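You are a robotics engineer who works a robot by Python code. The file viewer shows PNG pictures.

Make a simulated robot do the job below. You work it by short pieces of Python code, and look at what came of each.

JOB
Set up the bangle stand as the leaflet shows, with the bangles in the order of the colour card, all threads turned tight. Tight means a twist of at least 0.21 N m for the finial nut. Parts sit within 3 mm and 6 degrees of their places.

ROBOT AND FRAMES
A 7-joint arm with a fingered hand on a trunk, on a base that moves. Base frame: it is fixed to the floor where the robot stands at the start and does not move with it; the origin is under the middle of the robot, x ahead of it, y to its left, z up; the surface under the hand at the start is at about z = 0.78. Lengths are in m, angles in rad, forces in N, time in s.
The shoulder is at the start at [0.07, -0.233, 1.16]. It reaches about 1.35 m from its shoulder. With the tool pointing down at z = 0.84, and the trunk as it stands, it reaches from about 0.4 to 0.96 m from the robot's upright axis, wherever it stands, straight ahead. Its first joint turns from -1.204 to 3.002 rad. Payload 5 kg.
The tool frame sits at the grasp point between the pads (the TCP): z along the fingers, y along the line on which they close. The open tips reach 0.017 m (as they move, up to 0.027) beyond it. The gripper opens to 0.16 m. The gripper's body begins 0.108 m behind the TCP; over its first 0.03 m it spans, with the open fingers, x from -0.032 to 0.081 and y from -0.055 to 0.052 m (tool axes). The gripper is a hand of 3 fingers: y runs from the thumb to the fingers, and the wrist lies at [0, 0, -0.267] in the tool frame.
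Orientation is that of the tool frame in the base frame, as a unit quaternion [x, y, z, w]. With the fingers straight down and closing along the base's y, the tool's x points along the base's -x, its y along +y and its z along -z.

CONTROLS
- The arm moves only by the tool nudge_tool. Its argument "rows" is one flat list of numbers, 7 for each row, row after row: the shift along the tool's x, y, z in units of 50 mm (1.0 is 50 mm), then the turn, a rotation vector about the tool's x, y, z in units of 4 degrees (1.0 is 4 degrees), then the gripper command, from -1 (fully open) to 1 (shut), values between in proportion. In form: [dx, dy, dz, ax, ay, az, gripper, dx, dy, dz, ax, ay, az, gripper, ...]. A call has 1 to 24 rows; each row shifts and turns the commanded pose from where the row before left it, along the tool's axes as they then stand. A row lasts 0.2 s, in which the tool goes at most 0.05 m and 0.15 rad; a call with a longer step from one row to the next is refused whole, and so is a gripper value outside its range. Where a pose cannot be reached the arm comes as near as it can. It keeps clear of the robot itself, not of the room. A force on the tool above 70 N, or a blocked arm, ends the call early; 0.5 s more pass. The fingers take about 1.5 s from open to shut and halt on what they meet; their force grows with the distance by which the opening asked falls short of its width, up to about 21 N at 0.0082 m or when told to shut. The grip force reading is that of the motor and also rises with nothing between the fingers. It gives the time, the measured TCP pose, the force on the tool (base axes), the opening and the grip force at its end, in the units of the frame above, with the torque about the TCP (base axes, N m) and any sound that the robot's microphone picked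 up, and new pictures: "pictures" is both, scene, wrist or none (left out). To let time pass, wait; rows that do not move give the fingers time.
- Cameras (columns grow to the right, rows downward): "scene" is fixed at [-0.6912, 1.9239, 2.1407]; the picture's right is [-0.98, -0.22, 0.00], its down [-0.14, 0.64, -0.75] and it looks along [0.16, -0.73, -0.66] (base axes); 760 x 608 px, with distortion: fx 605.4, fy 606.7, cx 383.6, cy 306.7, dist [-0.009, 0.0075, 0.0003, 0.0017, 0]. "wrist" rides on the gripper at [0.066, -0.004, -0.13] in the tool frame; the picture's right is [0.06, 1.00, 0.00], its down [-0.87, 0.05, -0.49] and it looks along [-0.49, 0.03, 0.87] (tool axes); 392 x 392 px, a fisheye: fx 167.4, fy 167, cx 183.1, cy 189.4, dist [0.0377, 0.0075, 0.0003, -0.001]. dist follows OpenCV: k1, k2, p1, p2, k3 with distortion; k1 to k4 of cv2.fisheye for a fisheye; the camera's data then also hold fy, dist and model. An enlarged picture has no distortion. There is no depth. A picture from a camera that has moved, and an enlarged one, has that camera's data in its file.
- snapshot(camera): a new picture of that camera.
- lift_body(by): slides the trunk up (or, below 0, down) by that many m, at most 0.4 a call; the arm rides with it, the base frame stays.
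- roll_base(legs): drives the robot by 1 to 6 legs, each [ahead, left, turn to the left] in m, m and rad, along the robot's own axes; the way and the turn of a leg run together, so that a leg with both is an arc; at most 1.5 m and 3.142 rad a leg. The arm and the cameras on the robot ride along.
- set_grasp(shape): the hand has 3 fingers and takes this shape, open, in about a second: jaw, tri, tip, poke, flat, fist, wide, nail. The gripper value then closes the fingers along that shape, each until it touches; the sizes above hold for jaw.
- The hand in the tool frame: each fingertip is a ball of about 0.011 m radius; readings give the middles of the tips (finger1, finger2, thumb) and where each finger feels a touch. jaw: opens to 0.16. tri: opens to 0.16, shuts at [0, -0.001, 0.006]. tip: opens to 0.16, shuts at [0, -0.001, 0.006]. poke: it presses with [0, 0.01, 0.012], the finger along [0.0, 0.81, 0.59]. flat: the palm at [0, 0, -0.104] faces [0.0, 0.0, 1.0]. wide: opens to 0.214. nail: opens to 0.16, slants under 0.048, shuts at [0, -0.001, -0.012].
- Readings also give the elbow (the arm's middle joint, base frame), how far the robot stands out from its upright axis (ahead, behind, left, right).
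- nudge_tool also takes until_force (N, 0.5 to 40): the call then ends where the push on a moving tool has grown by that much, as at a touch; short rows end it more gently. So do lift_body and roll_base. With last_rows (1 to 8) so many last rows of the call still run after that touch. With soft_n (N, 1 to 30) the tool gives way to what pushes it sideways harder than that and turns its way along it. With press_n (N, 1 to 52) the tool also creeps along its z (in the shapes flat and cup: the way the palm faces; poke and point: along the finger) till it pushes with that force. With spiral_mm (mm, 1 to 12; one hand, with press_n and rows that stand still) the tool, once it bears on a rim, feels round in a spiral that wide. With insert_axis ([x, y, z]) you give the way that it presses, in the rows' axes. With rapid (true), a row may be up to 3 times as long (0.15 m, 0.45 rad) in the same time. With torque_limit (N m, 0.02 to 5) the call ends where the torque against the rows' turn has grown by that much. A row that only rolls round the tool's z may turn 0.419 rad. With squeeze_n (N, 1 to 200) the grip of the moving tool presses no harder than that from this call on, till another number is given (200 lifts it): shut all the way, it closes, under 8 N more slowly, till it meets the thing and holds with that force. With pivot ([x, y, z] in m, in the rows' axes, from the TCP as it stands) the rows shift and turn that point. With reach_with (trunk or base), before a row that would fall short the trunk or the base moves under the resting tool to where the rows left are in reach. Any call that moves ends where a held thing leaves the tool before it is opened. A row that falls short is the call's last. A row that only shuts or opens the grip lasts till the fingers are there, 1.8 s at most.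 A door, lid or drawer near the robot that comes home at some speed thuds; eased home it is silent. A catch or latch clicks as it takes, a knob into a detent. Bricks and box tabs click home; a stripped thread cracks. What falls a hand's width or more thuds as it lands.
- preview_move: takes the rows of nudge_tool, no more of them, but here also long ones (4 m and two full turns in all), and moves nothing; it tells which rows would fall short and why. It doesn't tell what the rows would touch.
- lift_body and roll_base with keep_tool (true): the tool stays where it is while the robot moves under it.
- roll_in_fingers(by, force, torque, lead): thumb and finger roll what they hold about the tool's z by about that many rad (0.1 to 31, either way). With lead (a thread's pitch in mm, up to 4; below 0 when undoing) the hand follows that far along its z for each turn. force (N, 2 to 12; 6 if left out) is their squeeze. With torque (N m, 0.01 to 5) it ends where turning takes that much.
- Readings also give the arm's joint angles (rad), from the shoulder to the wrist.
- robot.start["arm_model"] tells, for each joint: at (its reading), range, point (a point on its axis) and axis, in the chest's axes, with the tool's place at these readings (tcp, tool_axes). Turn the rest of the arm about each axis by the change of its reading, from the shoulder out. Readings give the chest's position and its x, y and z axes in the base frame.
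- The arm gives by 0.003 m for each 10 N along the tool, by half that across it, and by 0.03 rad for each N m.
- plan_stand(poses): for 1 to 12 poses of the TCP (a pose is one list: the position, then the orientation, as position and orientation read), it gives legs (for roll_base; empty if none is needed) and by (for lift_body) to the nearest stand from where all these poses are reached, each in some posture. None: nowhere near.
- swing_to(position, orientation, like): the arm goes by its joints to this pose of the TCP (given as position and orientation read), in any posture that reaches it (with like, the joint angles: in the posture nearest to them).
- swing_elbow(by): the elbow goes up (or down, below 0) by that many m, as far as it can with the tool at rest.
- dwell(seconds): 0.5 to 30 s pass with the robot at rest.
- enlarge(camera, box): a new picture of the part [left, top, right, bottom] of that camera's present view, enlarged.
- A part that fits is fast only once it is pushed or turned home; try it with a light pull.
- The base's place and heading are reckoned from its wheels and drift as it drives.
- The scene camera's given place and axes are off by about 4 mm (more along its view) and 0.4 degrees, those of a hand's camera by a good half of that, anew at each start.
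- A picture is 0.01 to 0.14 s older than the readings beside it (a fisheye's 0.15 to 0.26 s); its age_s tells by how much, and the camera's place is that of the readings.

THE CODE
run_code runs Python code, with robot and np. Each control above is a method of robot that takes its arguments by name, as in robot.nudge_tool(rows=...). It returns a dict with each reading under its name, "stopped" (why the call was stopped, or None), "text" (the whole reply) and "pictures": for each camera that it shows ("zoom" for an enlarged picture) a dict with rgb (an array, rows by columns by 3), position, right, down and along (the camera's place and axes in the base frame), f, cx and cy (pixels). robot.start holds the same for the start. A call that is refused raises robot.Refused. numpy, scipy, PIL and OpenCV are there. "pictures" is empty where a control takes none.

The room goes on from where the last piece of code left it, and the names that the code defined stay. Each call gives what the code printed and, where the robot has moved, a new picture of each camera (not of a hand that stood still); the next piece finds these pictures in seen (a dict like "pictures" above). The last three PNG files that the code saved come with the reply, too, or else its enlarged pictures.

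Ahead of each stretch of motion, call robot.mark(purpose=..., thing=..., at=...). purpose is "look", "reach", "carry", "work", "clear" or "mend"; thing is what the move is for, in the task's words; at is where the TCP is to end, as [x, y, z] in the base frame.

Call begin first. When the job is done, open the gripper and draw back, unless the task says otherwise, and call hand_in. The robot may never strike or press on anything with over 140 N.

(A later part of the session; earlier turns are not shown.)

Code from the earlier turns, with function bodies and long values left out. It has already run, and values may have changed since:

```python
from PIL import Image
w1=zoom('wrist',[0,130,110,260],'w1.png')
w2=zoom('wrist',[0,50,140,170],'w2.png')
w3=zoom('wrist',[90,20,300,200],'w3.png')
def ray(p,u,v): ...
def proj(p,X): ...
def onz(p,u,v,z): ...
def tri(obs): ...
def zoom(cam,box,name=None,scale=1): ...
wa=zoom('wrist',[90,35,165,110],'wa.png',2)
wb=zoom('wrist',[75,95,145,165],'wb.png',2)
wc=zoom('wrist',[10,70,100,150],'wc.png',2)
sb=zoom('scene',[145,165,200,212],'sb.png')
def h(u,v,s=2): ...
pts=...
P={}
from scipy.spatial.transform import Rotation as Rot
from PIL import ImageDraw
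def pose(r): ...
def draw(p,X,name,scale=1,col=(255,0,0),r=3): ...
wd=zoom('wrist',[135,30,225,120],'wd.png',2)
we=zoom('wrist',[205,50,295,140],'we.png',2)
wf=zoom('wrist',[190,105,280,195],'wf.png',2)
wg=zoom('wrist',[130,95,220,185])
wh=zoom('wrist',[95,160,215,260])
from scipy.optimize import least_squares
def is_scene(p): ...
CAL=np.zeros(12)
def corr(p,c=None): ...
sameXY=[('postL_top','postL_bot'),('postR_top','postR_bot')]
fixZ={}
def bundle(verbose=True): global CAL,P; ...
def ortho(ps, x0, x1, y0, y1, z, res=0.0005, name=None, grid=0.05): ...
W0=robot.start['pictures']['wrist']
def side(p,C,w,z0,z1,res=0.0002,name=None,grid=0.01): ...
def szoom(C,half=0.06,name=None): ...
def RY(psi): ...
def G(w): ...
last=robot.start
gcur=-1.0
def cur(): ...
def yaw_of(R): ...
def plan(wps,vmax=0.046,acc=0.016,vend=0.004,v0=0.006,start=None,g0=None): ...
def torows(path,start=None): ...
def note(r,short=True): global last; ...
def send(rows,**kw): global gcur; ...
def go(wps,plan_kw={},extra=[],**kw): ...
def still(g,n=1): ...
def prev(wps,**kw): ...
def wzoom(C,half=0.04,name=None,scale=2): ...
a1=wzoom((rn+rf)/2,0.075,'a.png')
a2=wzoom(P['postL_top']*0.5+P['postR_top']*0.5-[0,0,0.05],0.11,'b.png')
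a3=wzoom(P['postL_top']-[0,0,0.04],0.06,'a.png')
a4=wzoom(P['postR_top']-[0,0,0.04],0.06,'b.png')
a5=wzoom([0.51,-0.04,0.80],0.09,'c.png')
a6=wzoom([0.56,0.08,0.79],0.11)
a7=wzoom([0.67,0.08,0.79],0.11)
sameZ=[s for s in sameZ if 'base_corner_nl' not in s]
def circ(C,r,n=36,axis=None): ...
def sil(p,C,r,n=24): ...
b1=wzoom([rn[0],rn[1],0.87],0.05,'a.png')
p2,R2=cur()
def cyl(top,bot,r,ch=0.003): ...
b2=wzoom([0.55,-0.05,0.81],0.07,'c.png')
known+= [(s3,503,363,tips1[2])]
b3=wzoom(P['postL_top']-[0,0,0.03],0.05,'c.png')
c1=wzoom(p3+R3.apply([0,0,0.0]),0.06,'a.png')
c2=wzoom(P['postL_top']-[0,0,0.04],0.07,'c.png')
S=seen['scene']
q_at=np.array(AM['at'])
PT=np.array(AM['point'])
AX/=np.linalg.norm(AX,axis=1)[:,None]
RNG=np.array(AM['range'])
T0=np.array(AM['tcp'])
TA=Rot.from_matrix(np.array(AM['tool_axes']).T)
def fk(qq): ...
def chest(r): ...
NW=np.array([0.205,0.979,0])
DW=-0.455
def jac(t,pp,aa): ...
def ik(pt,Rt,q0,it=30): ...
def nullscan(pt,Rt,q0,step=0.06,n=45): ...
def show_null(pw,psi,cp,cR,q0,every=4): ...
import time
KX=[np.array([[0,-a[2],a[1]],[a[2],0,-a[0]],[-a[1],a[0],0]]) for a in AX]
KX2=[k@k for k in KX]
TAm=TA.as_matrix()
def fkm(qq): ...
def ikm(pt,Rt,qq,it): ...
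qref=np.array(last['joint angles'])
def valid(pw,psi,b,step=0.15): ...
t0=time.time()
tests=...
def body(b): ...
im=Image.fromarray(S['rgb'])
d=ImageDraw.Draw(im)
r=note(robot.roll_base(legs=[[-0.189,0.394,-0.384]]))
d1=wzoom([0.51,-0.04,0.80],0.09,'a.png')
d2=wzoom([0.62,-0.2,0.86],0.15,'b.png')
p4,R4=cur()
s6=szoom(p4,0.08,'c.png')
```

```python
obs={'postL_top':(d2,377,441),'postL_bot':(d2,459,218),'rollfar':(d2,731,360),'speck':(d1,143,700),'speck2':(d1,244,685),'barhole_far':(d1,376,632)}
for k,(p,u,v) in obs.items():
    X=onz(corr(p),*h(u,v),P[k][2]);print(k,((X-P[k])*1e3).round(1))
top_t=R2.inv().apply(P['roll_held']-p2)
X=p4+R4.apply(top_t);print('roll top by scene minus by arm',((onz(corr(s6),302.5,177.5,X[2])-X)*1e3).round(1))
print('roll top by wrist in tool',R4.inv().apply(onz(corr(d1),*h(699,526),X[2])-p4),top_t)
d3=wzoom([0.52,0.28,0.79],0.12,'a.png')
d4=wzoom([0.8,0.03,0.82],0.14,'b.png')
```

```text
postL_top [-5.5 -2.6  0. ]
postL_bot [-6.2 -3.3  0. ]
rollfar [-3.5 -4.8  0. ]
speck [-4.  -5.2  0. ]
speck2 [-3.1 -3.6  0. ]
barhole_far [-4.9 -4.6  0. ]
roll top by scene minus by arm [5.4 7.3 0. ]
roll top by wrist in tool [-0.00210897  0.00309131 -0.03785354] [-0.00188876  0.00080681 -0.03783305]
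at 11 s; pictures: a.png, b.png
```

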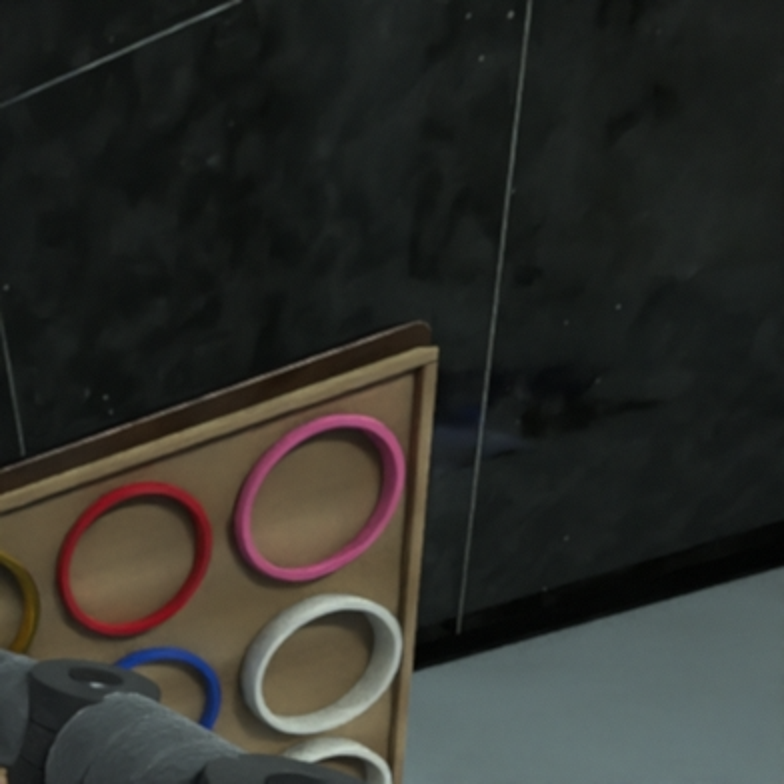

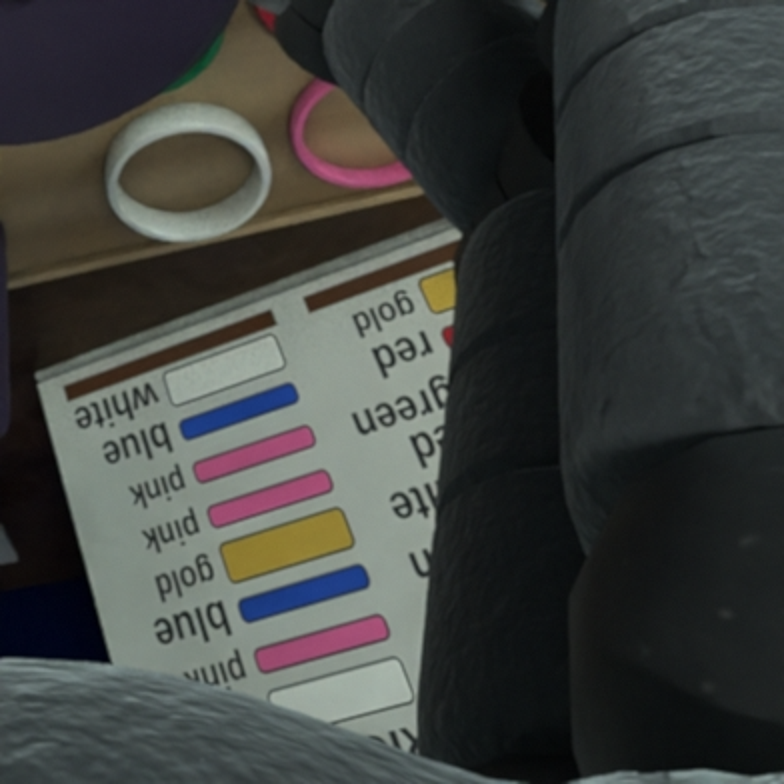

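```python
for p in [W0,wa,wb,wc,wd,we,wf,wg,wh,w1,w2,w3,a1,a2,a3,a4,a5,a6,a7,b1,b2,b3,c1,c2]: p['old']=True
CAL=np.concatenate([CAL[:12],[-0.0045,-0.004,0]])
C0=np.array([0.6,-0.1,0])
def drift(c): 
    Rz=Rot.from_euler('z',c[14]).as_matrix();return Rz,C0+[c[12],c[13],0]-Rz@C0
def corr(p,c=None):
    c=CAL if c is None else c
    d=c[:6] if is_scene(p) else c[6:12]
    M=np.stack([p['right'],p['down'],p['along']],1)
    U,_,Vt=np.linalg.svd(M);M=U@Vt
    M2=M@Rot.from_rotvec(d[:3]).as_matrix();o=np.array(p['position'])+M@d[3:]
    if is_scene(p) or p.get('old'):
        Rz,t=drift(c);M2=Rz@M2;o=Rz@o+t
    q=dict(p);q['right'],q['down'],q['along']=M2.T;q['position']=o
    return q
known_new=[]
def bundle(verbose=True):
    global CAL,P
    names=list(pts)
    x0=np.concatenate([CAL]+[tri([(corr(p),u,v) for p,u,v in pts[k]])[0] for k in names])
    def prep(p,u,v):
        M=np.stack([p['right'],p['down'],p['along']],1);U,_,Vt=np.linalg.svd(M);M=U@Vt
        return (M,M.T@ray(p,u,v)[1],np.array(p['position']),is_scene(p),is_scene(p) or p.get('old',False))
    rays={k:[prep(*o) for o in pts[k]] for k in names}
    kn=[(prep(p,u,v),Y,True) for p,u,v,Y in known]+[(prep(p,u,v),Y,False) for p,u,v,Y in known_new]
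    def res(x,show=False):
        c=x[:15];X=dict(zip(names,x[15:].reshape(-1,3)));r=[]
        r+=list(c[:3]/0.007)+list(c[3:6]/[.004,.004,.01])+list(c[6:9]/0.004)+list(c[9:12]/0.0025)+list(c[12:]/0.02)
        Rs=Rot.from_rotvec(c[:3]).as_matrix();Rw=Rot.from_rotvec(c[6:9]).as_matrix();Rz,tz=drift(c)
        def one(ob,Y,sig):
            M,dc,o,sc_,old=ob
            R_,t=(Rs,c[3:6]) if sc_ else (Rw,c[9:12])
            dd=M@(R_@dc);o=o+M@t
            if old: dd=Rz@dd;o=Rz@o+tz
            v=Y-o;return (v-dd*(v@dd))/sig
        for k in names:
            es=[]
            for ob in rays[k]:
                sg=0.001 if (ob[4] and not ob[3]) else 0.0007
                e=one(ob,X[k],sg);r+=list(e);es.append(round(float(np.linalg.norm(e))*sg*1e3,1))
            if show: print(k,X[k].round(4),es)
        for ob,Y,old in kn:
            e=one(ob,Rz@Y+tz if old else Y,0.0015);r+=list(e)
            if show: print('known',(e*1.5).round(1),end=' ')
        for a,b in sameZ: r.append((X[a][2]-X[b][2])/0.0007)
        for a,b in sameXY: r+=list((X[a][:2]-X[b][:2])/0.0005)
        for a,(z,s) in fixZ.items(): r.append((X[a][2]-z)/s)
        r.append((np.linalg.norm(X['postL_top']-X['postR_top'])-0.12)/0.0004)
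        return np.array(r)
    s=least_squares(res,x0,loss='soft_l1',f_scale=2,x_scale=1e-3)
    CAL=s.x[:15];P=dict(zip(names,s.x[15:].reshape(-1,3)))
    if verbose: res(s.x,True)
    print('\ncal',np.degrees(CAL[:3]).round(2),(CAL[3:6]*1e3).round(1),np.degrees(CAL[6:9]).round(2),(CAL[9:12]*1e3).round(1),'drift',(CAL[12:14]*1e3).round(1),np.degrees(CAL[14]).round(2),round(s.cost,1))
for k,(p,u,v) in obs.items(): pts[k].append((p,*h(u,v)))
pts['tray_nl'].append((d3,*h(438,347)));pts['c4'].append((d4,*h(225,370)))
pts['roll_held2']=[(d1,*h(699,526)),(s6,302.5,177.5)]
bundle()
print(R4.inv().apply(P['roll_held2']-p4))
```

```text
barhole_near [ 0.4444 -0.0591  0.8108] [0.6, 0.3, 0.6]
barhole_far [ 0.561  -0.0861  0.8106] [0.5, 0.5, 1.4, 1.5, 0.7]
nut_near [ 0.4745 -0.0085  0.813 ] [1.0, 0.5]
nut_far [ 0.5427 -0.0247  0.8129] [0.5, 0.3]
rollnear [ 0.6317 -0.0852  0.8801] [0.3, 0.3, 0.8]
rollfar [ 0.6964 -0.1001  0.8799] [0.6, 0.2, 1.3, 0.9, 0.3]
postL_top [ 0.6139 -0.2246  0.9206] [0.9, 0.2, 0.8, 0.3, 0.5]
postR_top [ 0.5746 -0.3379  0.9205] [0.6, 0.3, 0.6]
postL_bot [ 0.6138 -0.2246  0.8037] [0.3, 0.8, 0.6, 0.9]
postR_bot [ 0.5748 -0.3378  0.8037] [0.3, 0.3, 0.1]
base_corner_nr [ 0.503  -0.3792  0.8032] [0.9, 0.2, 0.8]
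base_corner_fr [ 0.6025 -0.4125  0.8049] [0.5, 0.3]
tray_corner [ 0.4041 -0.0829  0.7929] [0.5, 0.3, 0.8]
speck [ 0.5617 -0.1763  0.7826] [0.7, 0.2, 0.5]
speck2 [ 0.5719 -0.1489  0.7824] [0.6, 1.3, 0.9]
tray_nl [0.4985 0.3458 0.7922] [0.7, 0.9, 0.3]
tray_fl [0.8169 0.2737 0.7932] [0.5, 0.8, 1.8]
c1 [0.8844 0.0946 0.9131] [0.5, 0.4]
c2 [ 0.8832 -0.0294  0.913 ] [0.3, 0.3]
c3 [0.8225 0.096  0.8078] [0.4, 0.2]
c4 [ 0.8216 -0.0273  0.808 ] [1.1, 0.2, 0.4, 0.4]
roll_held [ 0.6336 -0.0849  0.8792] [1.1, 0.7]
roll_held2 [0.4326 0.0848 1.0384] [0.4, 0.4]
known [-0.1 -0.2  0.2] known [0.6 0.1 0.5] known [-0.5  0.2 -1. ] known [-0.2 -0.1 -0.1] 
cal [0.41 0.28 0.28] [-0.7 -1.8 13.4] [-0.19  0.25  0.03] [0.4 0.8 1.4] drift [-4.  -4.3] -0.2 24.5
[-0.00367967  0.00355316 -0.03614025]
at 11 s; pictures: none, as the robot has not moved
```

```python
def elb(): 
    print('   elbow',last['elbow'],'wall %.3f'%(np.array(last['elbow'])@NW-DW),'j',last['joint angles'],'trunk',last['trunk travel left (down, up)'])
Rg=RY(-35)
off=np.array([-0.002,0.002,0.056])
pR=P['postR_top'];tg=pR+[0,0,0.010]-Rg.apply(off)
wps=[dict(p=[tg[0],tg[1]+0.005,1.005],R=Rg,r=0.05),dict(p=tg)]
prev(wps)
robot.mark(purpose='carry',thing='roll onto the right post',at=[float(tg[0]),float(tg[1]),0.86])
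r=go(wps);elb()
p5,R5=cur()
e1=wzoom(p5,0.05,'a.png')
s7=szoom(pR+[0,0,0.04],0.08,'b.png')
e2=wzoom(P['postL_top']-[0,0,0.06],0.08,'c.png')
```

```text
13 rows: every row is in reach
fingertips at the last pose, as now bent (base frame): [[0.579, -0.303, 0.981], [0.603, -0.32, 0.981], [0.553, -0.366, 0.982]]
t14.4 p [ 0.5733 -0.3378  0.9873] yaw -34.8 tilt [0.36 0.01] F [0.4, -0.6, -0.6] T [-0.02, -0.02, -0.02] open 0.0452 gf 15.6 stop None
    touch: [[0.0118, 0.0253, 0.006], [-0.013, 0.0256, 0.0065], [-0.0022, -0.0252, 0.0057]] | joints allow a turn about the tool's z of: [2.269, -3.84] | stops so far: 1
   elbow [0.1419, -0.2395, 1.4036] wall 0.250 j [2.154, 0.583, -2.363, 1.225, -1.312, 0.59, 0.737] trunk [-0.551, 0.389]
at 14 s; pictures: scene, wrist, a.png, b.png, c.png
```

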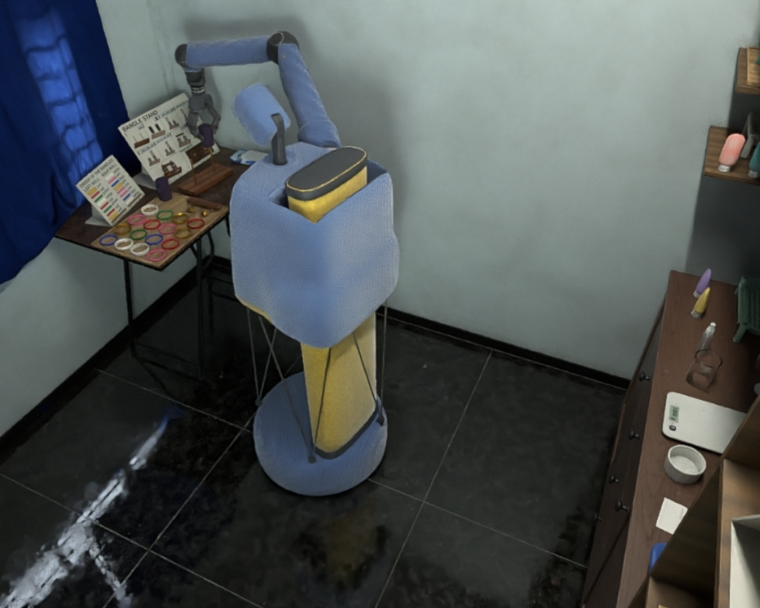

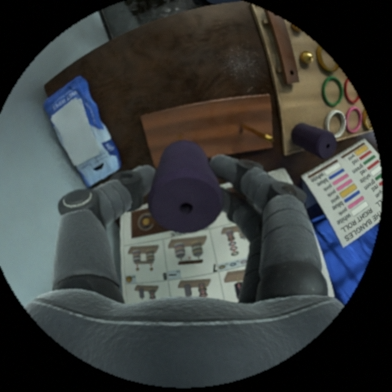

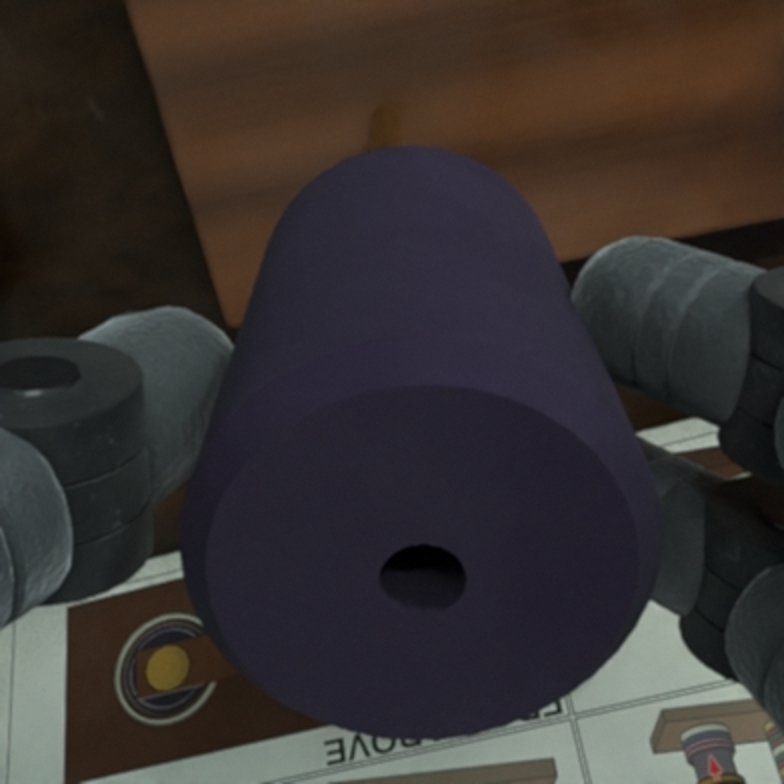

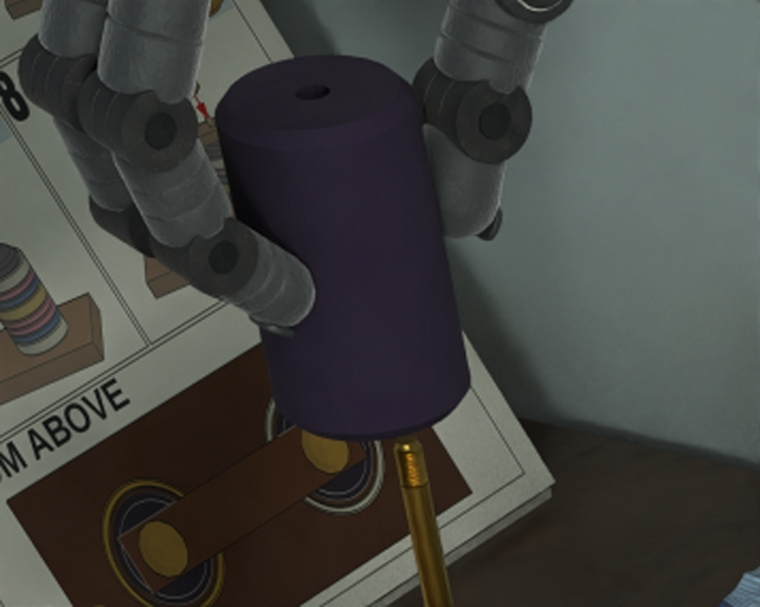

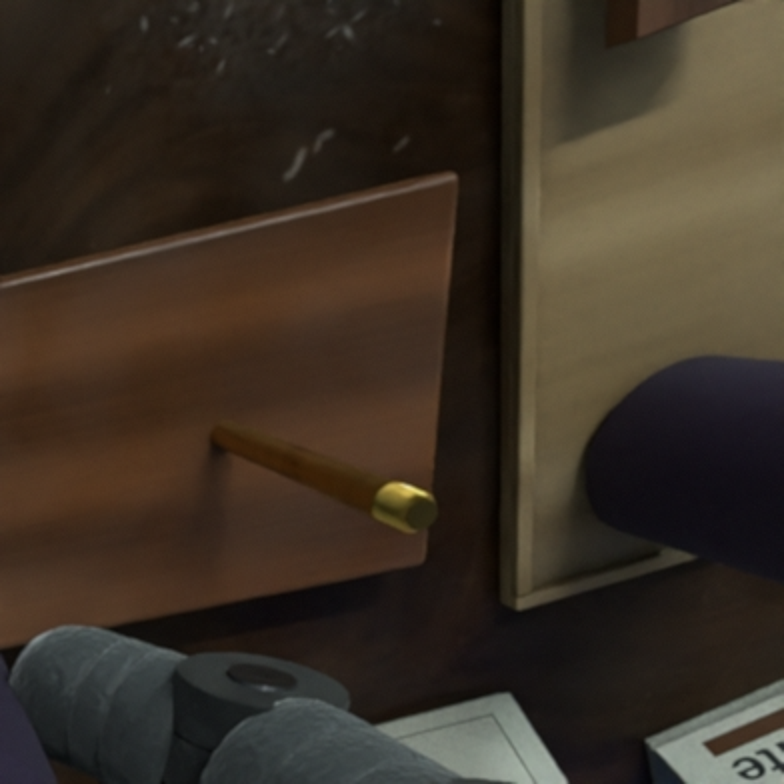

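```python
pts['postL_top'].append((e2,*h(422,513)));pts['postL_bot'].append((e2,*h(222,436)));pts['postR_bot'].append((e1,*h(387,116)))
pts['speck'].append((e2,*h(296,166)));pts['speck2'].append((e2,*h(402,144)));pts['postR_top'].append((s7,406,440))
pts['roll_held3']=[(e1,*h(423,577)),(s7,312,92)]
bundle()
from scipy.ndimage import map_coordinates,gaussian_filter
def edge_search(p,uv,nn,w,sig=1.0):
    im=gaussian_filter(np.sqrt(p['rgb'].astype(float)),(sig,sig,0));s=np.arange(-w,w+.01,0.25)
    U=uv[:,None,:]+s[None,:,None]*nn[:,None,:]
    V=np.stack([map_coordinates(im[...,c],[U[...,1],U[...,0]],order=1,mode='nearest') for c in range(3)],-1)
    g=np.linalg.norm(np.gradient(V,axis=1),axis=2);i=g.argmax(1)
    return uv+s[i,None]*nn,g.max(1)*4,(i>0)&(i<len(s)-1)
def frame(a):
    u=np.cross(a,[0,1,0]);u/=np.linalg.norm(u);return u,np.cross(a,u)
def roll_outline(q,top,bot,r,ch=0.003):
    from scipy.spatial import ConvexHull
    a=(top-bot)/np.linalg.norm(top-bot);u,v=frame(a);t=np.linspace(0,2*np.pi,180,endpoint=False)[:,None];c=u*np.cos(t)+v*np.sin(t)
    uv=proj(q,np.vstack([top+(r-ch)*c,top-a*ch+r*c,bot+a*ch+r*c,bot+(r-ch)*c]));H=ConvexHull(uv)
    return uv[H.vertices],H.equations
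def fit_outline(views,holes,x0,model,show=True,ws=(8,4,3)):
    x=np.array(x0,float)
    for w in ws:
        data=[]
        for p in views:
            q=corr(p);V,eq=model(q,x);V=np.vstack([V,V[:1]]);L=np.concatenate([[0],np.cumsum(np.linalg.norm(np.diff(V,axis=0),axis=1))])
            s=np.linspace(0,L[-1],160,endpoint=False);uv=np.stack([np.interp(s,L,V[:,0]),np.interp(s,L,V[:,1])],1)
            nn=eq[(uv@eq[:,:2].T+eq[:,2]).argmax(1),:2]
            e,g,ok=edge_search(p,uv,nn,w);H,W=p['rgb'].shape[:2]
            ok&=(g>0.15)&(uv[:,0]>w)&(uv[:,0]<W-w)&(uv[:,1]>w)&(uv[:,1]<H-w)
            data.append((q,e[ok]))
        def res(x):
            r=[]
            for q,e in data:
                V,eq=model(q,x);r+=list((e@eq[:,:2].T+eq[:,2]).max(1))
            for p,u,v in holes: r+=list(4*(proj(corr(p),x[:3])[0]-[u,v]))
            return np.array(r)
        x=least_squares(res,x,loss='cauchy',f_scale=0.8,x_scale=1e-3).x
    if show:
        for (q,e),nm in zip(data,'abc'):
            sc_=2 if q['rgb'].shape[1]<500 else 1
            im=Image.fromarray((255*(q['rgb']/255.)**.7).astype(np.uint8));im=im.resize((im.width*sc_,im.height*sc_),Image.BICUBIC);d=ImageDraw.Draw(im)
            V=(model(q,x)[0]+.5)*sc_-.5;d.line([tuple(v) for v in np.vstack([V,V[:1]])],fill=(255,0,0))
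            for u,v in (e+.5)*sc_-.5: d.ellipse([u-1,v-1,u+1,v+1],fill=(0,255,0))
            im.save(nm+'.png')
    return x
rollmodel=lambda q,x: roll_outline(q,x[:3],x[3:6],x[6])
top=P['roll_held3'];x=fit_outline([e1,s7],pts['roll_held3'],[*top,*(top-[0,0,0.093]),0.0263],rollmodel)
print(x.round(4),'len',np.linalg.norm(x[:3]-x[3:6]),'tilt',np.degrees((x[:2]-x[3:5])/0.093))
print('bottom - post',(x[3:6]-P['postR_top'])*1e3,'in tool',R5.inv().apply(x[:3]-p5),R5.inv().apply(x[3:6]-p5))
```

```text
barhole_near [ 0.4438 -0.0612  0.8092] [0.5, 0.1, 0.5]
barhole_far [ 0.5607 -0.089   0.8091] [0.7, 0.4, 1.4, 1.5, 0.7]
nut_near [ 0.4742 -0.0107  0.8115] [1.1, 0.6]
nut_far [ 0.5425 -0.0273  0.8114] [0.6, 0.3]
rollnear [ 0.6314 -0.0883  0.8788] [0.3, 0.3, 1.0]
rollfar [ 0.6962 -0.1036  0.8787] [0.8, 0.2, 1.2, 1.0, 0.3]
postL_top [ 0.6129 -0.2282  0.9192] [1.1, 0.2, 0.9, 0.5, 0.7, 0.8]
postR_top [ 0.5728 -0.3412  0.9191] [0.6, 0.2, 0.4, 0.3]
postL_bot [ 0.613  -0.2283  0.802 ] [0.5, 0.7, 0.7, 0.6, 0.6]
postR_bot [ 0.5729 -0.3412  0.802 ] [0.3, 0.6, 0.3, 0.6]
base_corner_nr [ 0.5009 -0.3821  0.8018] [1.1, 0.1, 1.0]
base_corner_fr [ 0.6002 -0.4155  0.8037] [0.7, 0.3]
tray_corner [ 0.4033 -0.0848  0.7913] [0.4, 0.2, 0.7]
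speck [ 0.561  -0.1794  0.781 ] [1.0, 0.2, 0.6, 0.1]
speck2 [ 0.5715 -0.1518  0.7809] [0.3, 1.6, 0.8, 0.4]
tray_nl [0.5    0.3441 0.7906] [1.1, 0.8, 0.1]
tray_fl [0.8192 0.2701 0.7916] [0.5, 0.8, 1.6]
c1 [0.8857 0.0903 0.9119] [0.7, 0.5]
c2 [ 0.8839 -0.0339  0.9117] [0.4, 0.2]
c3 [0.8237 0.0921 0.8063] [0.5, 0.3]
c4 [ 0.8222 -0.0313  0.8066] [1.4, 0.2, 0.4, 0.7]
roll_held [ 0.6334 -0.0882  0.878 ] [1.0, 0.8]
roll_held2 [0.4325 0.0829 1.0376] [0.3, 0.3]
roll_held3 [ 0.5783 -0.3387  1.0222] [0.2, 0.2]
known [-0.2 -0.1  0. ] known [0.5 0.2 0.3] known [-0.1  0.5 -1.1] known [0.5 0.2 0.2] 
cal [0.37 0.35 0.4 ] [-2.6 -0.4  8.1] [-0.2   0.15  0.22] [-1.   1.2  2.6] drift [-5.  -5.6] -0.33 29.1
[ 0.5779 -0.3388  1.0218  0.5788 -0.3397  0.9311  0.0273] len 0.09061417835718413 tilt [-0.5610739   0.56665953]
bottom - post [ 6.06696049  1.4982061  12.02668663] in tool [-0.00456364  0.00194243 -0.03442369] [-0.00537174  0.00137141  0.05618509]
at 14 s; pictures: a.png, b.png
```

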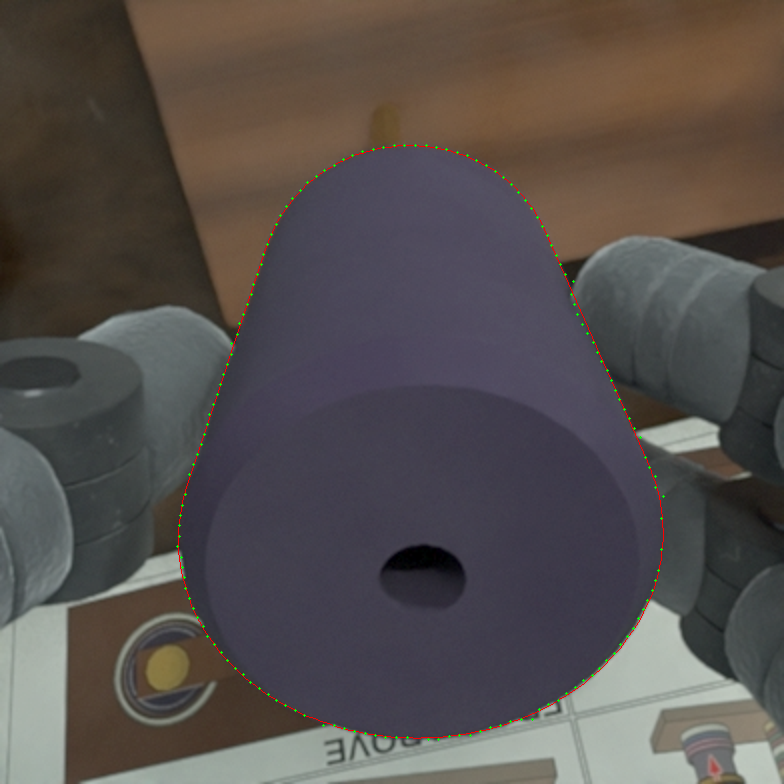

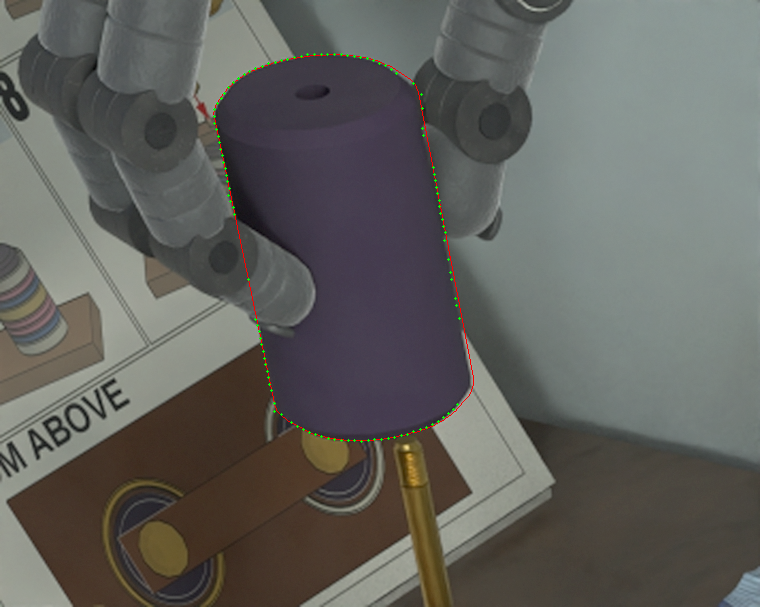

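```python
def scene_size(p,top,hole):
    q=corr(p);al=ray(q,*hole)[1]
    e=np.cross(al,[0,0,1]);e/=np.linalg.norm(e)
    def model(q,y):
        t=top+y[0]*e+[0,0,y[1]];b=t-[0,0,y[3]]+y[2]*e
        return roll_outline(q,t,b,y[4],y[5])
    y=fit_outline([p],[],[0,0,0,0.091,0.0265,0.003],model,show=False)
    return y,top+y[0]*e+[0,0,y[1]],e
for p,k,hl in [(s7,'roll_held3',(312,92)),(s6,'roll_held2',(302.5,177.5)),(sb,'rollnear',(394.5,228))]:
    y,t,e=scene_size(p,P[k],hl);print((y*1e3).round(2))
for rr,ll in [(0.0265,0.091),(0.027,0.091)]:
    def model(q,y):
        a=np.array([y[3],y[4],ll]);a*=ll/np.linalg.norm(a)
        return roll_outline(q,y[:3],y[:3]-a,rr)
    y=fit_outline([e1],[pts['roll_held3'][0]],[*x[:3],0,0],model,show=False)
    b=y[:3]-[y[3],y[4],ll]
    print(rr,'top',R5.inv().apply(y[:3]-p5).round(4),'bot',R5.inv().apply(b-p5).round(4),'world bot',b.round(4),'tilt mm',(y[3:]*1e3).round(1))
print('postR by this picture',onz(corr(e1),*h(387,116),0.802),'postL',onz(corr(e2),*h(422,513),0.9192),onz(corr(e2),*h(222,436),0.802))
```

```text
[-6.000e-02  9.200e-01 -4.700e-01  9.272e+01  2.691e+01  4.480e+00]
[-0.31  1.    0.76 92.81 26.82  4.37]
[ 0.14  0.38 -0.31 92.03 26.93  3.82]
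0.0265 top [-0.0025  0.0018 -0.0371] bot [-0.004   0.0011  0.0539] world bot [ 0.5775 -0.3392  0.9334] tilt mm [-1.4  1.4]
0.027 top [-0.0038  0.0019 -0.0353] bot [-0.0049  0.0012  0.0557] world bot [ 0.5783 -0.3396  0.9317] tilt mm [-1.1  1.1]
postR by this picture [ 0.57224431 -0.3411959   0.802     ] postL [ 0.61206413 -0.22834005  0.9192    ] [ 0.61306424 -0.22892881  0.802     ]
at 14 s; pictures: none, as the robot has not moved
```

```python
def fit_roll_wrist(p,hole,top0):
    def model(q,y):
        a=np.array([y[3],y[4],0.092]);a*=0.092/np.linalg.norm(a)
        return roll_outline(q,y[:3],y[:3]-a,0.0269,0.004)
    y=fit_outline([p],[(p,*hole)] if hole else [],[*top0,0,0],model,show=False)
    return y[:3],y[:3]-[y[3],y[4],0.092]
top,bot=fit_roll_wrist(e1,h(423,577),x[:3]);print(top,bot)
def upright(top,bot):
    a=(top-bot)/np.linalg.norm(top-bot);return Rot.from_rotvec(np.cross(a,[0,0,1]))
post=np.array([0.5721,-0.3414,0.9192])
dR=upright(top,bot);print(np.degrees(dR.as_rotvec()))
Rn=dR*R5;offw=dR.apply(p5-bot)
t1=post+[0,0,0.004]+offw;t2=post-[0,0,0.02]+offw
path=[(p5+(t1-p5)*0.5,Rot.from_rotvec(dR.as_rotvec()*.5)*R5,1.0),(t1,Rn,1.0)]+[(t1+(t2-t1)*k/6,Rn,1.0) for k in range(1,7)]
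r=send(torows(path),until_force=3)
print('target',t2)
s8=szoom(post+[0,0,0.02],0.08,'a.png')
```

```text
[ 0.57708774 -0.33832903  1.02402189] [ 0.57800929 -0.33943558  0.93202189]
[ 0.68905428  0.57385256 -0.        ]
t16.4 p [ 0.5671 -0.3397  0.9534] yaw -34.8 tilt [-0.08  0.51] F [1.7, -0.2, 0.3] T [-0.04, -0.05, -0.02] open 0.0453 gf 14.5 stop None
    touch: [[0.0122, 0.0249, 0.0067], [-0.0127, 0.0257, 0.0063], [-0.0014, -0.0251, 0.0047]] | joints allow a turn about the tool's z of: [2.269, -3.84] | stops so far: 1
target [ 0.56794466 -0.34042958  0.95453817]
at 16 s; pictures: scene, wrist, a.png
```

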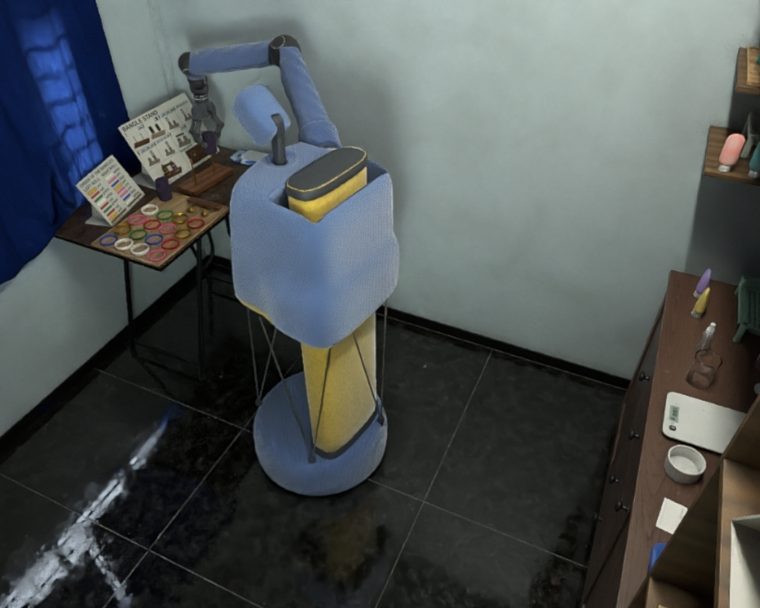

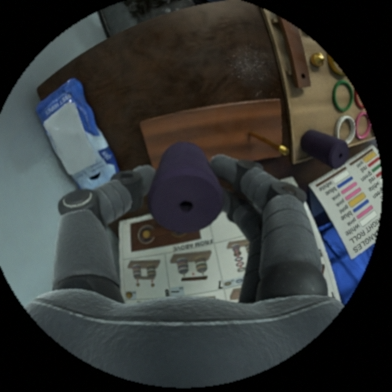

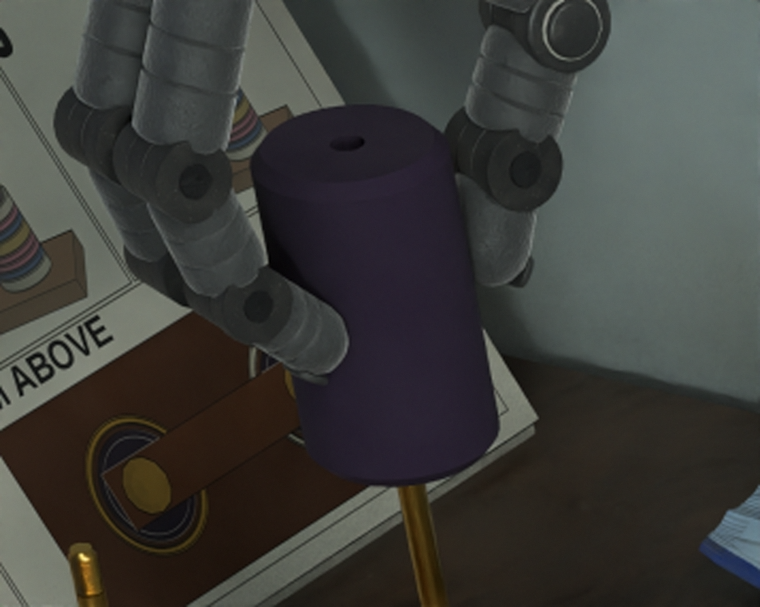

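```python
p,R=cur()
tg=np.array([p[0]+0.001,p[1]-0.0003,0.853])
n=20;path=[(p+(tg-p)*k/n,R,1.0) for k in range(1,n+1)]
r=send(torows(path),until_force=5);elb()
s8=szoom(post-[0,0,0.06],0.09,'a.png')
```

```text
t21.1 p [ 0.5688 -0.3397  0.858 ] yaw -34.8 tilt [-0.08  0.51] F [3.1, -2.0, 0.7] T [0.0, -0.01, -0.02] open 0.0453 gf 14.6 stop stopped in row 20: the force on the tool changed by as much as was asked; the commanded pose now lies on the row's line, as far along as the tool got
    touch: [[0.0115, 0.0242, 0.006], [-0.0135, 0.0246, 0.0059], [-0.0019, -0.0257, 0.0044]] | joints allow a turn about the tool's z of: [2.269, -3.84] | stops so far: 1 | stopped in row 20: the force on the tool changed by as much as was asked; the commanded pose now lies on the row's line, as far along as the tool got
   elbow [0.1447, -0.2691, 1.3245] wall 0.221 j [1.993, 0.641, -2.295, 1.265, -1.229, 0.457, 0.787] trunk [-0.549, 0.391]
at 21 s; pictures: scene, wrist, a.png
```

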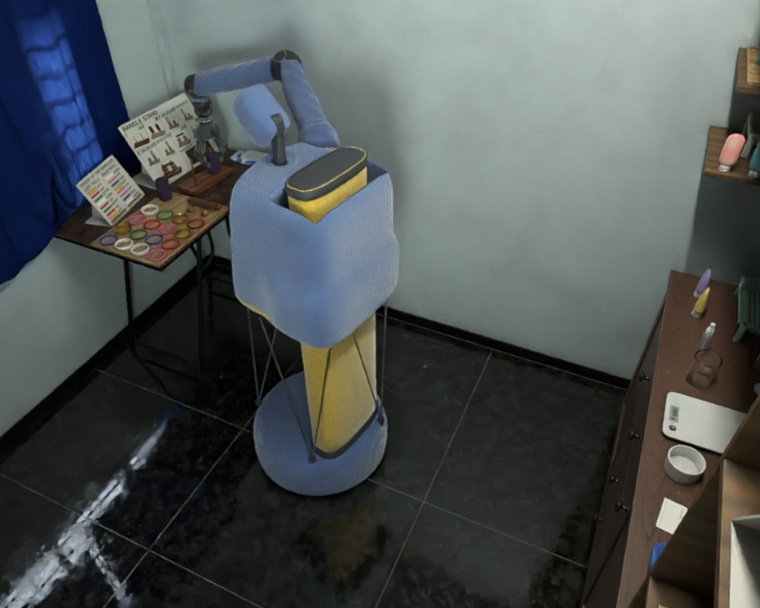

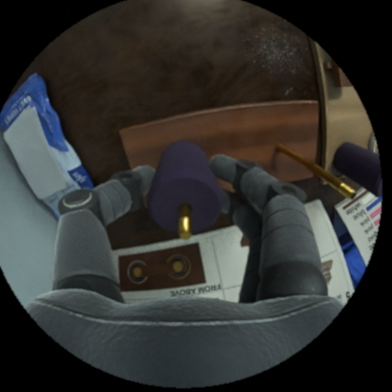

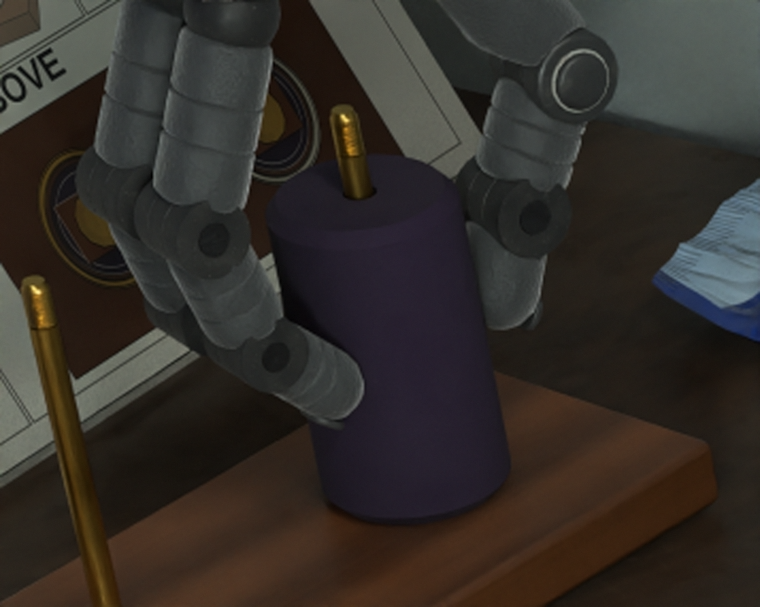

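```python
p6,R6=cur()
f1=wzoom(post,0.025);f2=wzoom(P['postL_top']-[0,0,0.05],0.06)
robot.mark(purpose='clear',thing='roll on the right post',at=[float(p6[0]),float(p6[1]),0.96])
send(still(G(0.074)))
rf=P['rollfar'];Rg=RY(-50)
robot.mark(purpose='reach',thing='second roll',at=[float(rf[0]),float(rf[1]),0.842])
r=go([dict(p=[p6[0],p6[1],0.975],R=R6,r=0.04),dict(p=[rf[0]-0.001,rf[1],0.975],R=Rg,r=0.05),dict(p=[rf[0]-0.001,rf[1],0.915])]);elb()
g1=wzoom(rf,0.05,'a.png')
g2=wzoom([0.6,-0.28,0.87],0.1,'b.png')
g3=wzoom([0.55,-0.03,0.80],0.08,'c.png')
```

```text
t22.3 p [ 0.5672 -0.3393  0.8575] yaw -34.8 tilt [-0.23  0.43] F [0.3, 0.1, -0.1] T [0.0, 0.02, 0.01] open 0.0734 gf 0.1 stop None
    mean force: [1.12, -0.78, 0.64] | joints allow a turn about the tool's z of: [2.269, -3.84] | stops so far: 1
t25.8 p [ 0.6965 -0.1067  0.9186] yaw -50.1 tilt [-0.26  0.25] F [0.7, -0.5, 0.0] T [-0.03, 0.0, -0.01] open 0.0738 gf 0.1 stop None
    joints allow a turn about the tool's z of: [1.745, -4.538] | stops so far: 1
   elbow [0.2664, -0.1561, 1.3587] wall 0.357 j [1.988, 0.344, -2.157, 1.236, -1.285, 0.511, 1.326] trunk [-0.549, 0.391]
at 26 s; pictures: scene, wrist, a.png, b.png, c.png
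```

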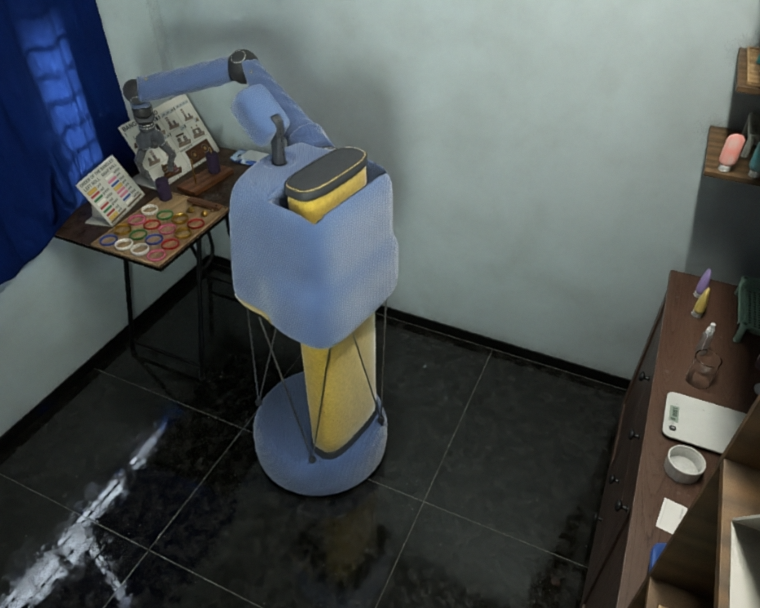

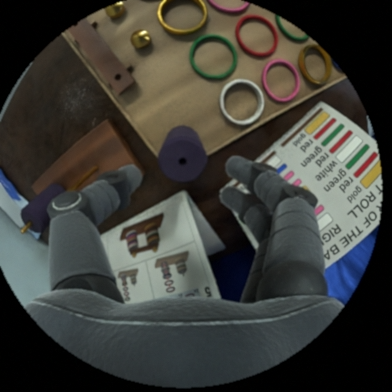

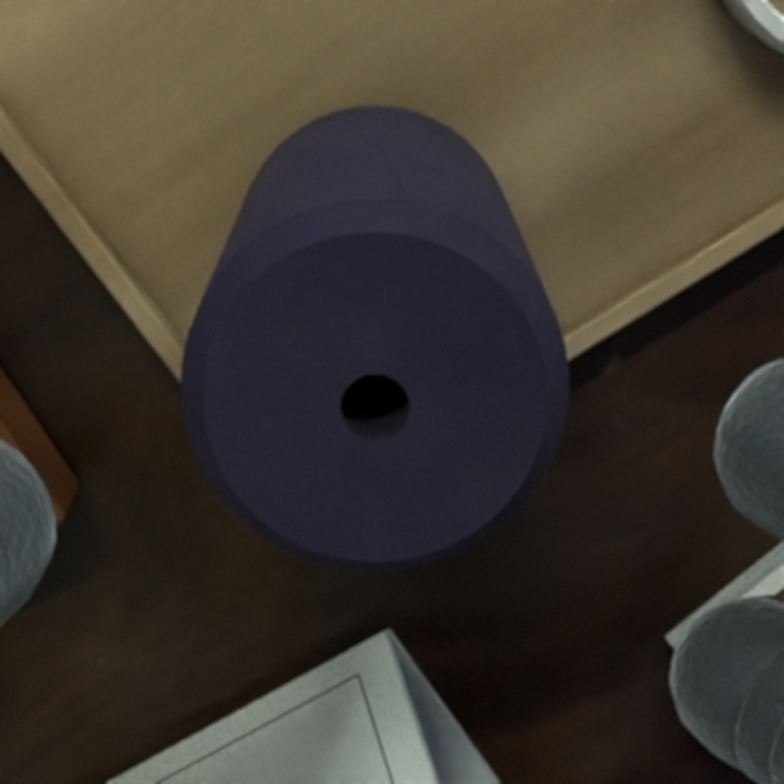

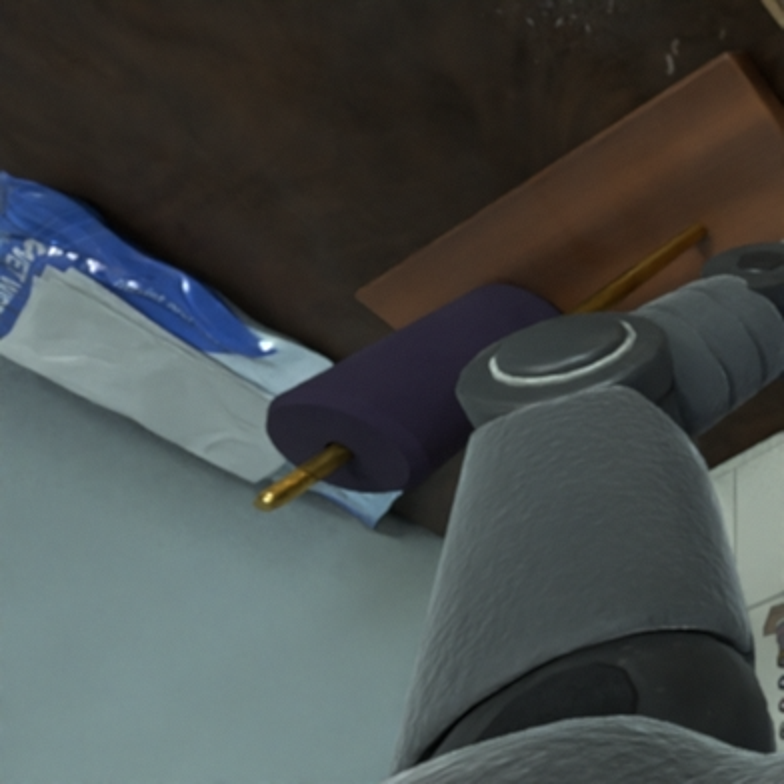

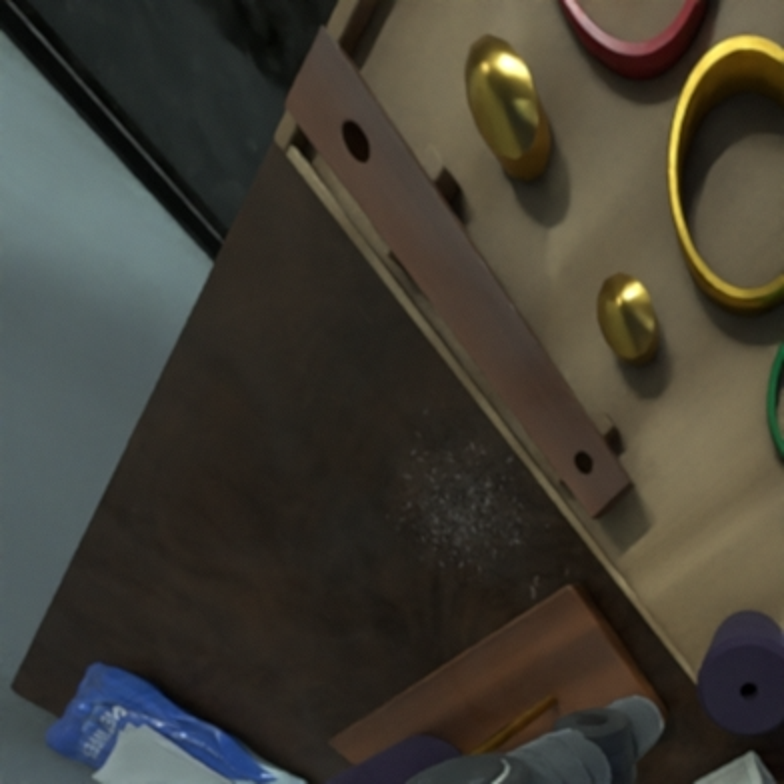

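```python
for rows in ([0,0,0,0,0,0,gcur],[0,0,-60,0,0,0,gcur],[60,0,0,0,0,0,gcur]):
    r=robot.preview_move(rows=rows);print(r.keys());print(r['text'])
p7,R7=cur();print(p7+R7.apply(np.array(last['fingertips'])))
Image.fromarray(f1['rgb']).resize((784,784),Image.BICUBIC).save('a.png');Image.fromarray(f2['rgb']).resize((784,784),Image.BICUBIC).save('b.png')
```

```text
dict_keys(['stopped', 'text', 'every row is in reach', 'fingertips at the last pose, as now bent (base frame)', 'pictures'])
every row is in reach
fingertips at the last pose, as now bent (base frame): [[0.723, -0.064, 0.911], [0.742, -0.087, 0.911], [0.659, -0.137, 0.912]]
Traceback (most recent call last):
  File "code34", line 2, in <module>
    r=robot.preview_move(rows=rows);print(r.keys());print(r['text'])
Refused: -60 is not a number from -30 to 30
at 26 s; pictures: scene, wrist
```

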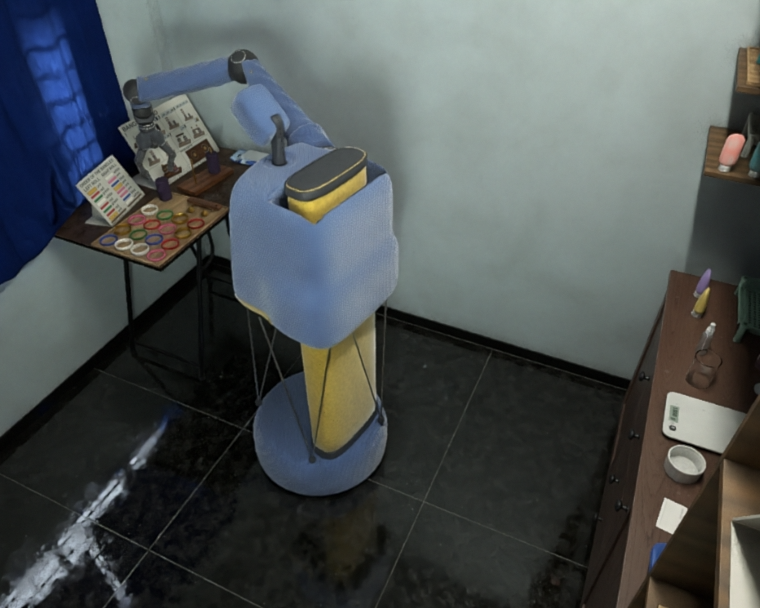

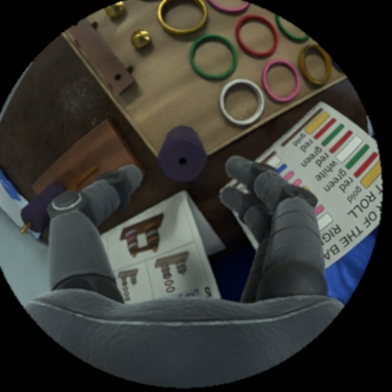

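```python
KEY='fingertips at the last pose, as now bent (base frame)'
for rows in ([0,0,0,0,0,0,gcur],[0,0,-30,0,0,0,gcur],[30,0,0,0,0,0,gcur],[0,0,-4,0,0,0,gcur]):
    t0=time.time();r=robot.preview_move(rows=rows);print(r['text'],time.time()-t0)
p7,R7=cur();print(p7+R7.apply(np.array(last['fingertips'])),R7.as_matrix().T)
Image.fromarray(f1['rgb']).resize((784,784),Image.BICUBIC).save('a.png');Image.fromarray(f2['rgb']).resize((784,784),Image.BICUBIC).save('b.png')
```

```text
every row is in reach
fingertips at the last pose, as now bent (base frame): [[0.723, -0.064, 0.911], [0.742, -0.087, 0.911], [0.659, -0.137, 0.912]] 0.14303302764892578
would fall short: row 1 (row 1: joint 3, 5 at its end (1 is at the shoulder); short by 1.196 m and 0.0 rad; no clear posture reaches the last pose from here; with reach_with the robot looks for a place from which the rows are in reach)
fingertips at the last pose, as now bent (base frame): [[0.726, -0.07, 2.411], [0.746, -0.093, 2.411], [0.662, -0.143, 2.412]] 1.6995129585266113
would fall short: row 1 (row 1: joint 5, 7 at its end (1 is at the shoulder); short by 0.769 m and 0.0 rad; no clear posture reaches the last pose from here; it does with the base 0.0 m ahead and 0.6 to the left; with reach_with the robot looks for a place from which the rows are in reach)
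fingertips at the last pose, as now bent (base frame): [[-0.239, 1.087, 0.918], [-0.219, 1.064, 0.918], [-0.303, 1.014, 0.919]] 1.6459722518920898
every row is in reach
fingertips at the last pose, as now bent (base frame): [[0.723, -0.065, 1.111], [0.743, -0.088, 1.111], [0.659, -0.138, 1.112]] 0.19022583961486816
[[ 0.72264129 -0.06440776  0.91236387]
 [ 0.74257186 -0.08789411  0.91267019]
 [ 0.65866898 -0.13847308  0.91373534]] [[-6.42043460e-01  7.66642495e-01  6.28341377e-03]
 [ 7.66654497e-01  6.42059463e-01 -7.26163387e-04]
 [-4.59103298e-03  4.35097897e-03 -9.99979995e-01]]
at 26 s; pictures: scene, wrist, a.png, b.png
```

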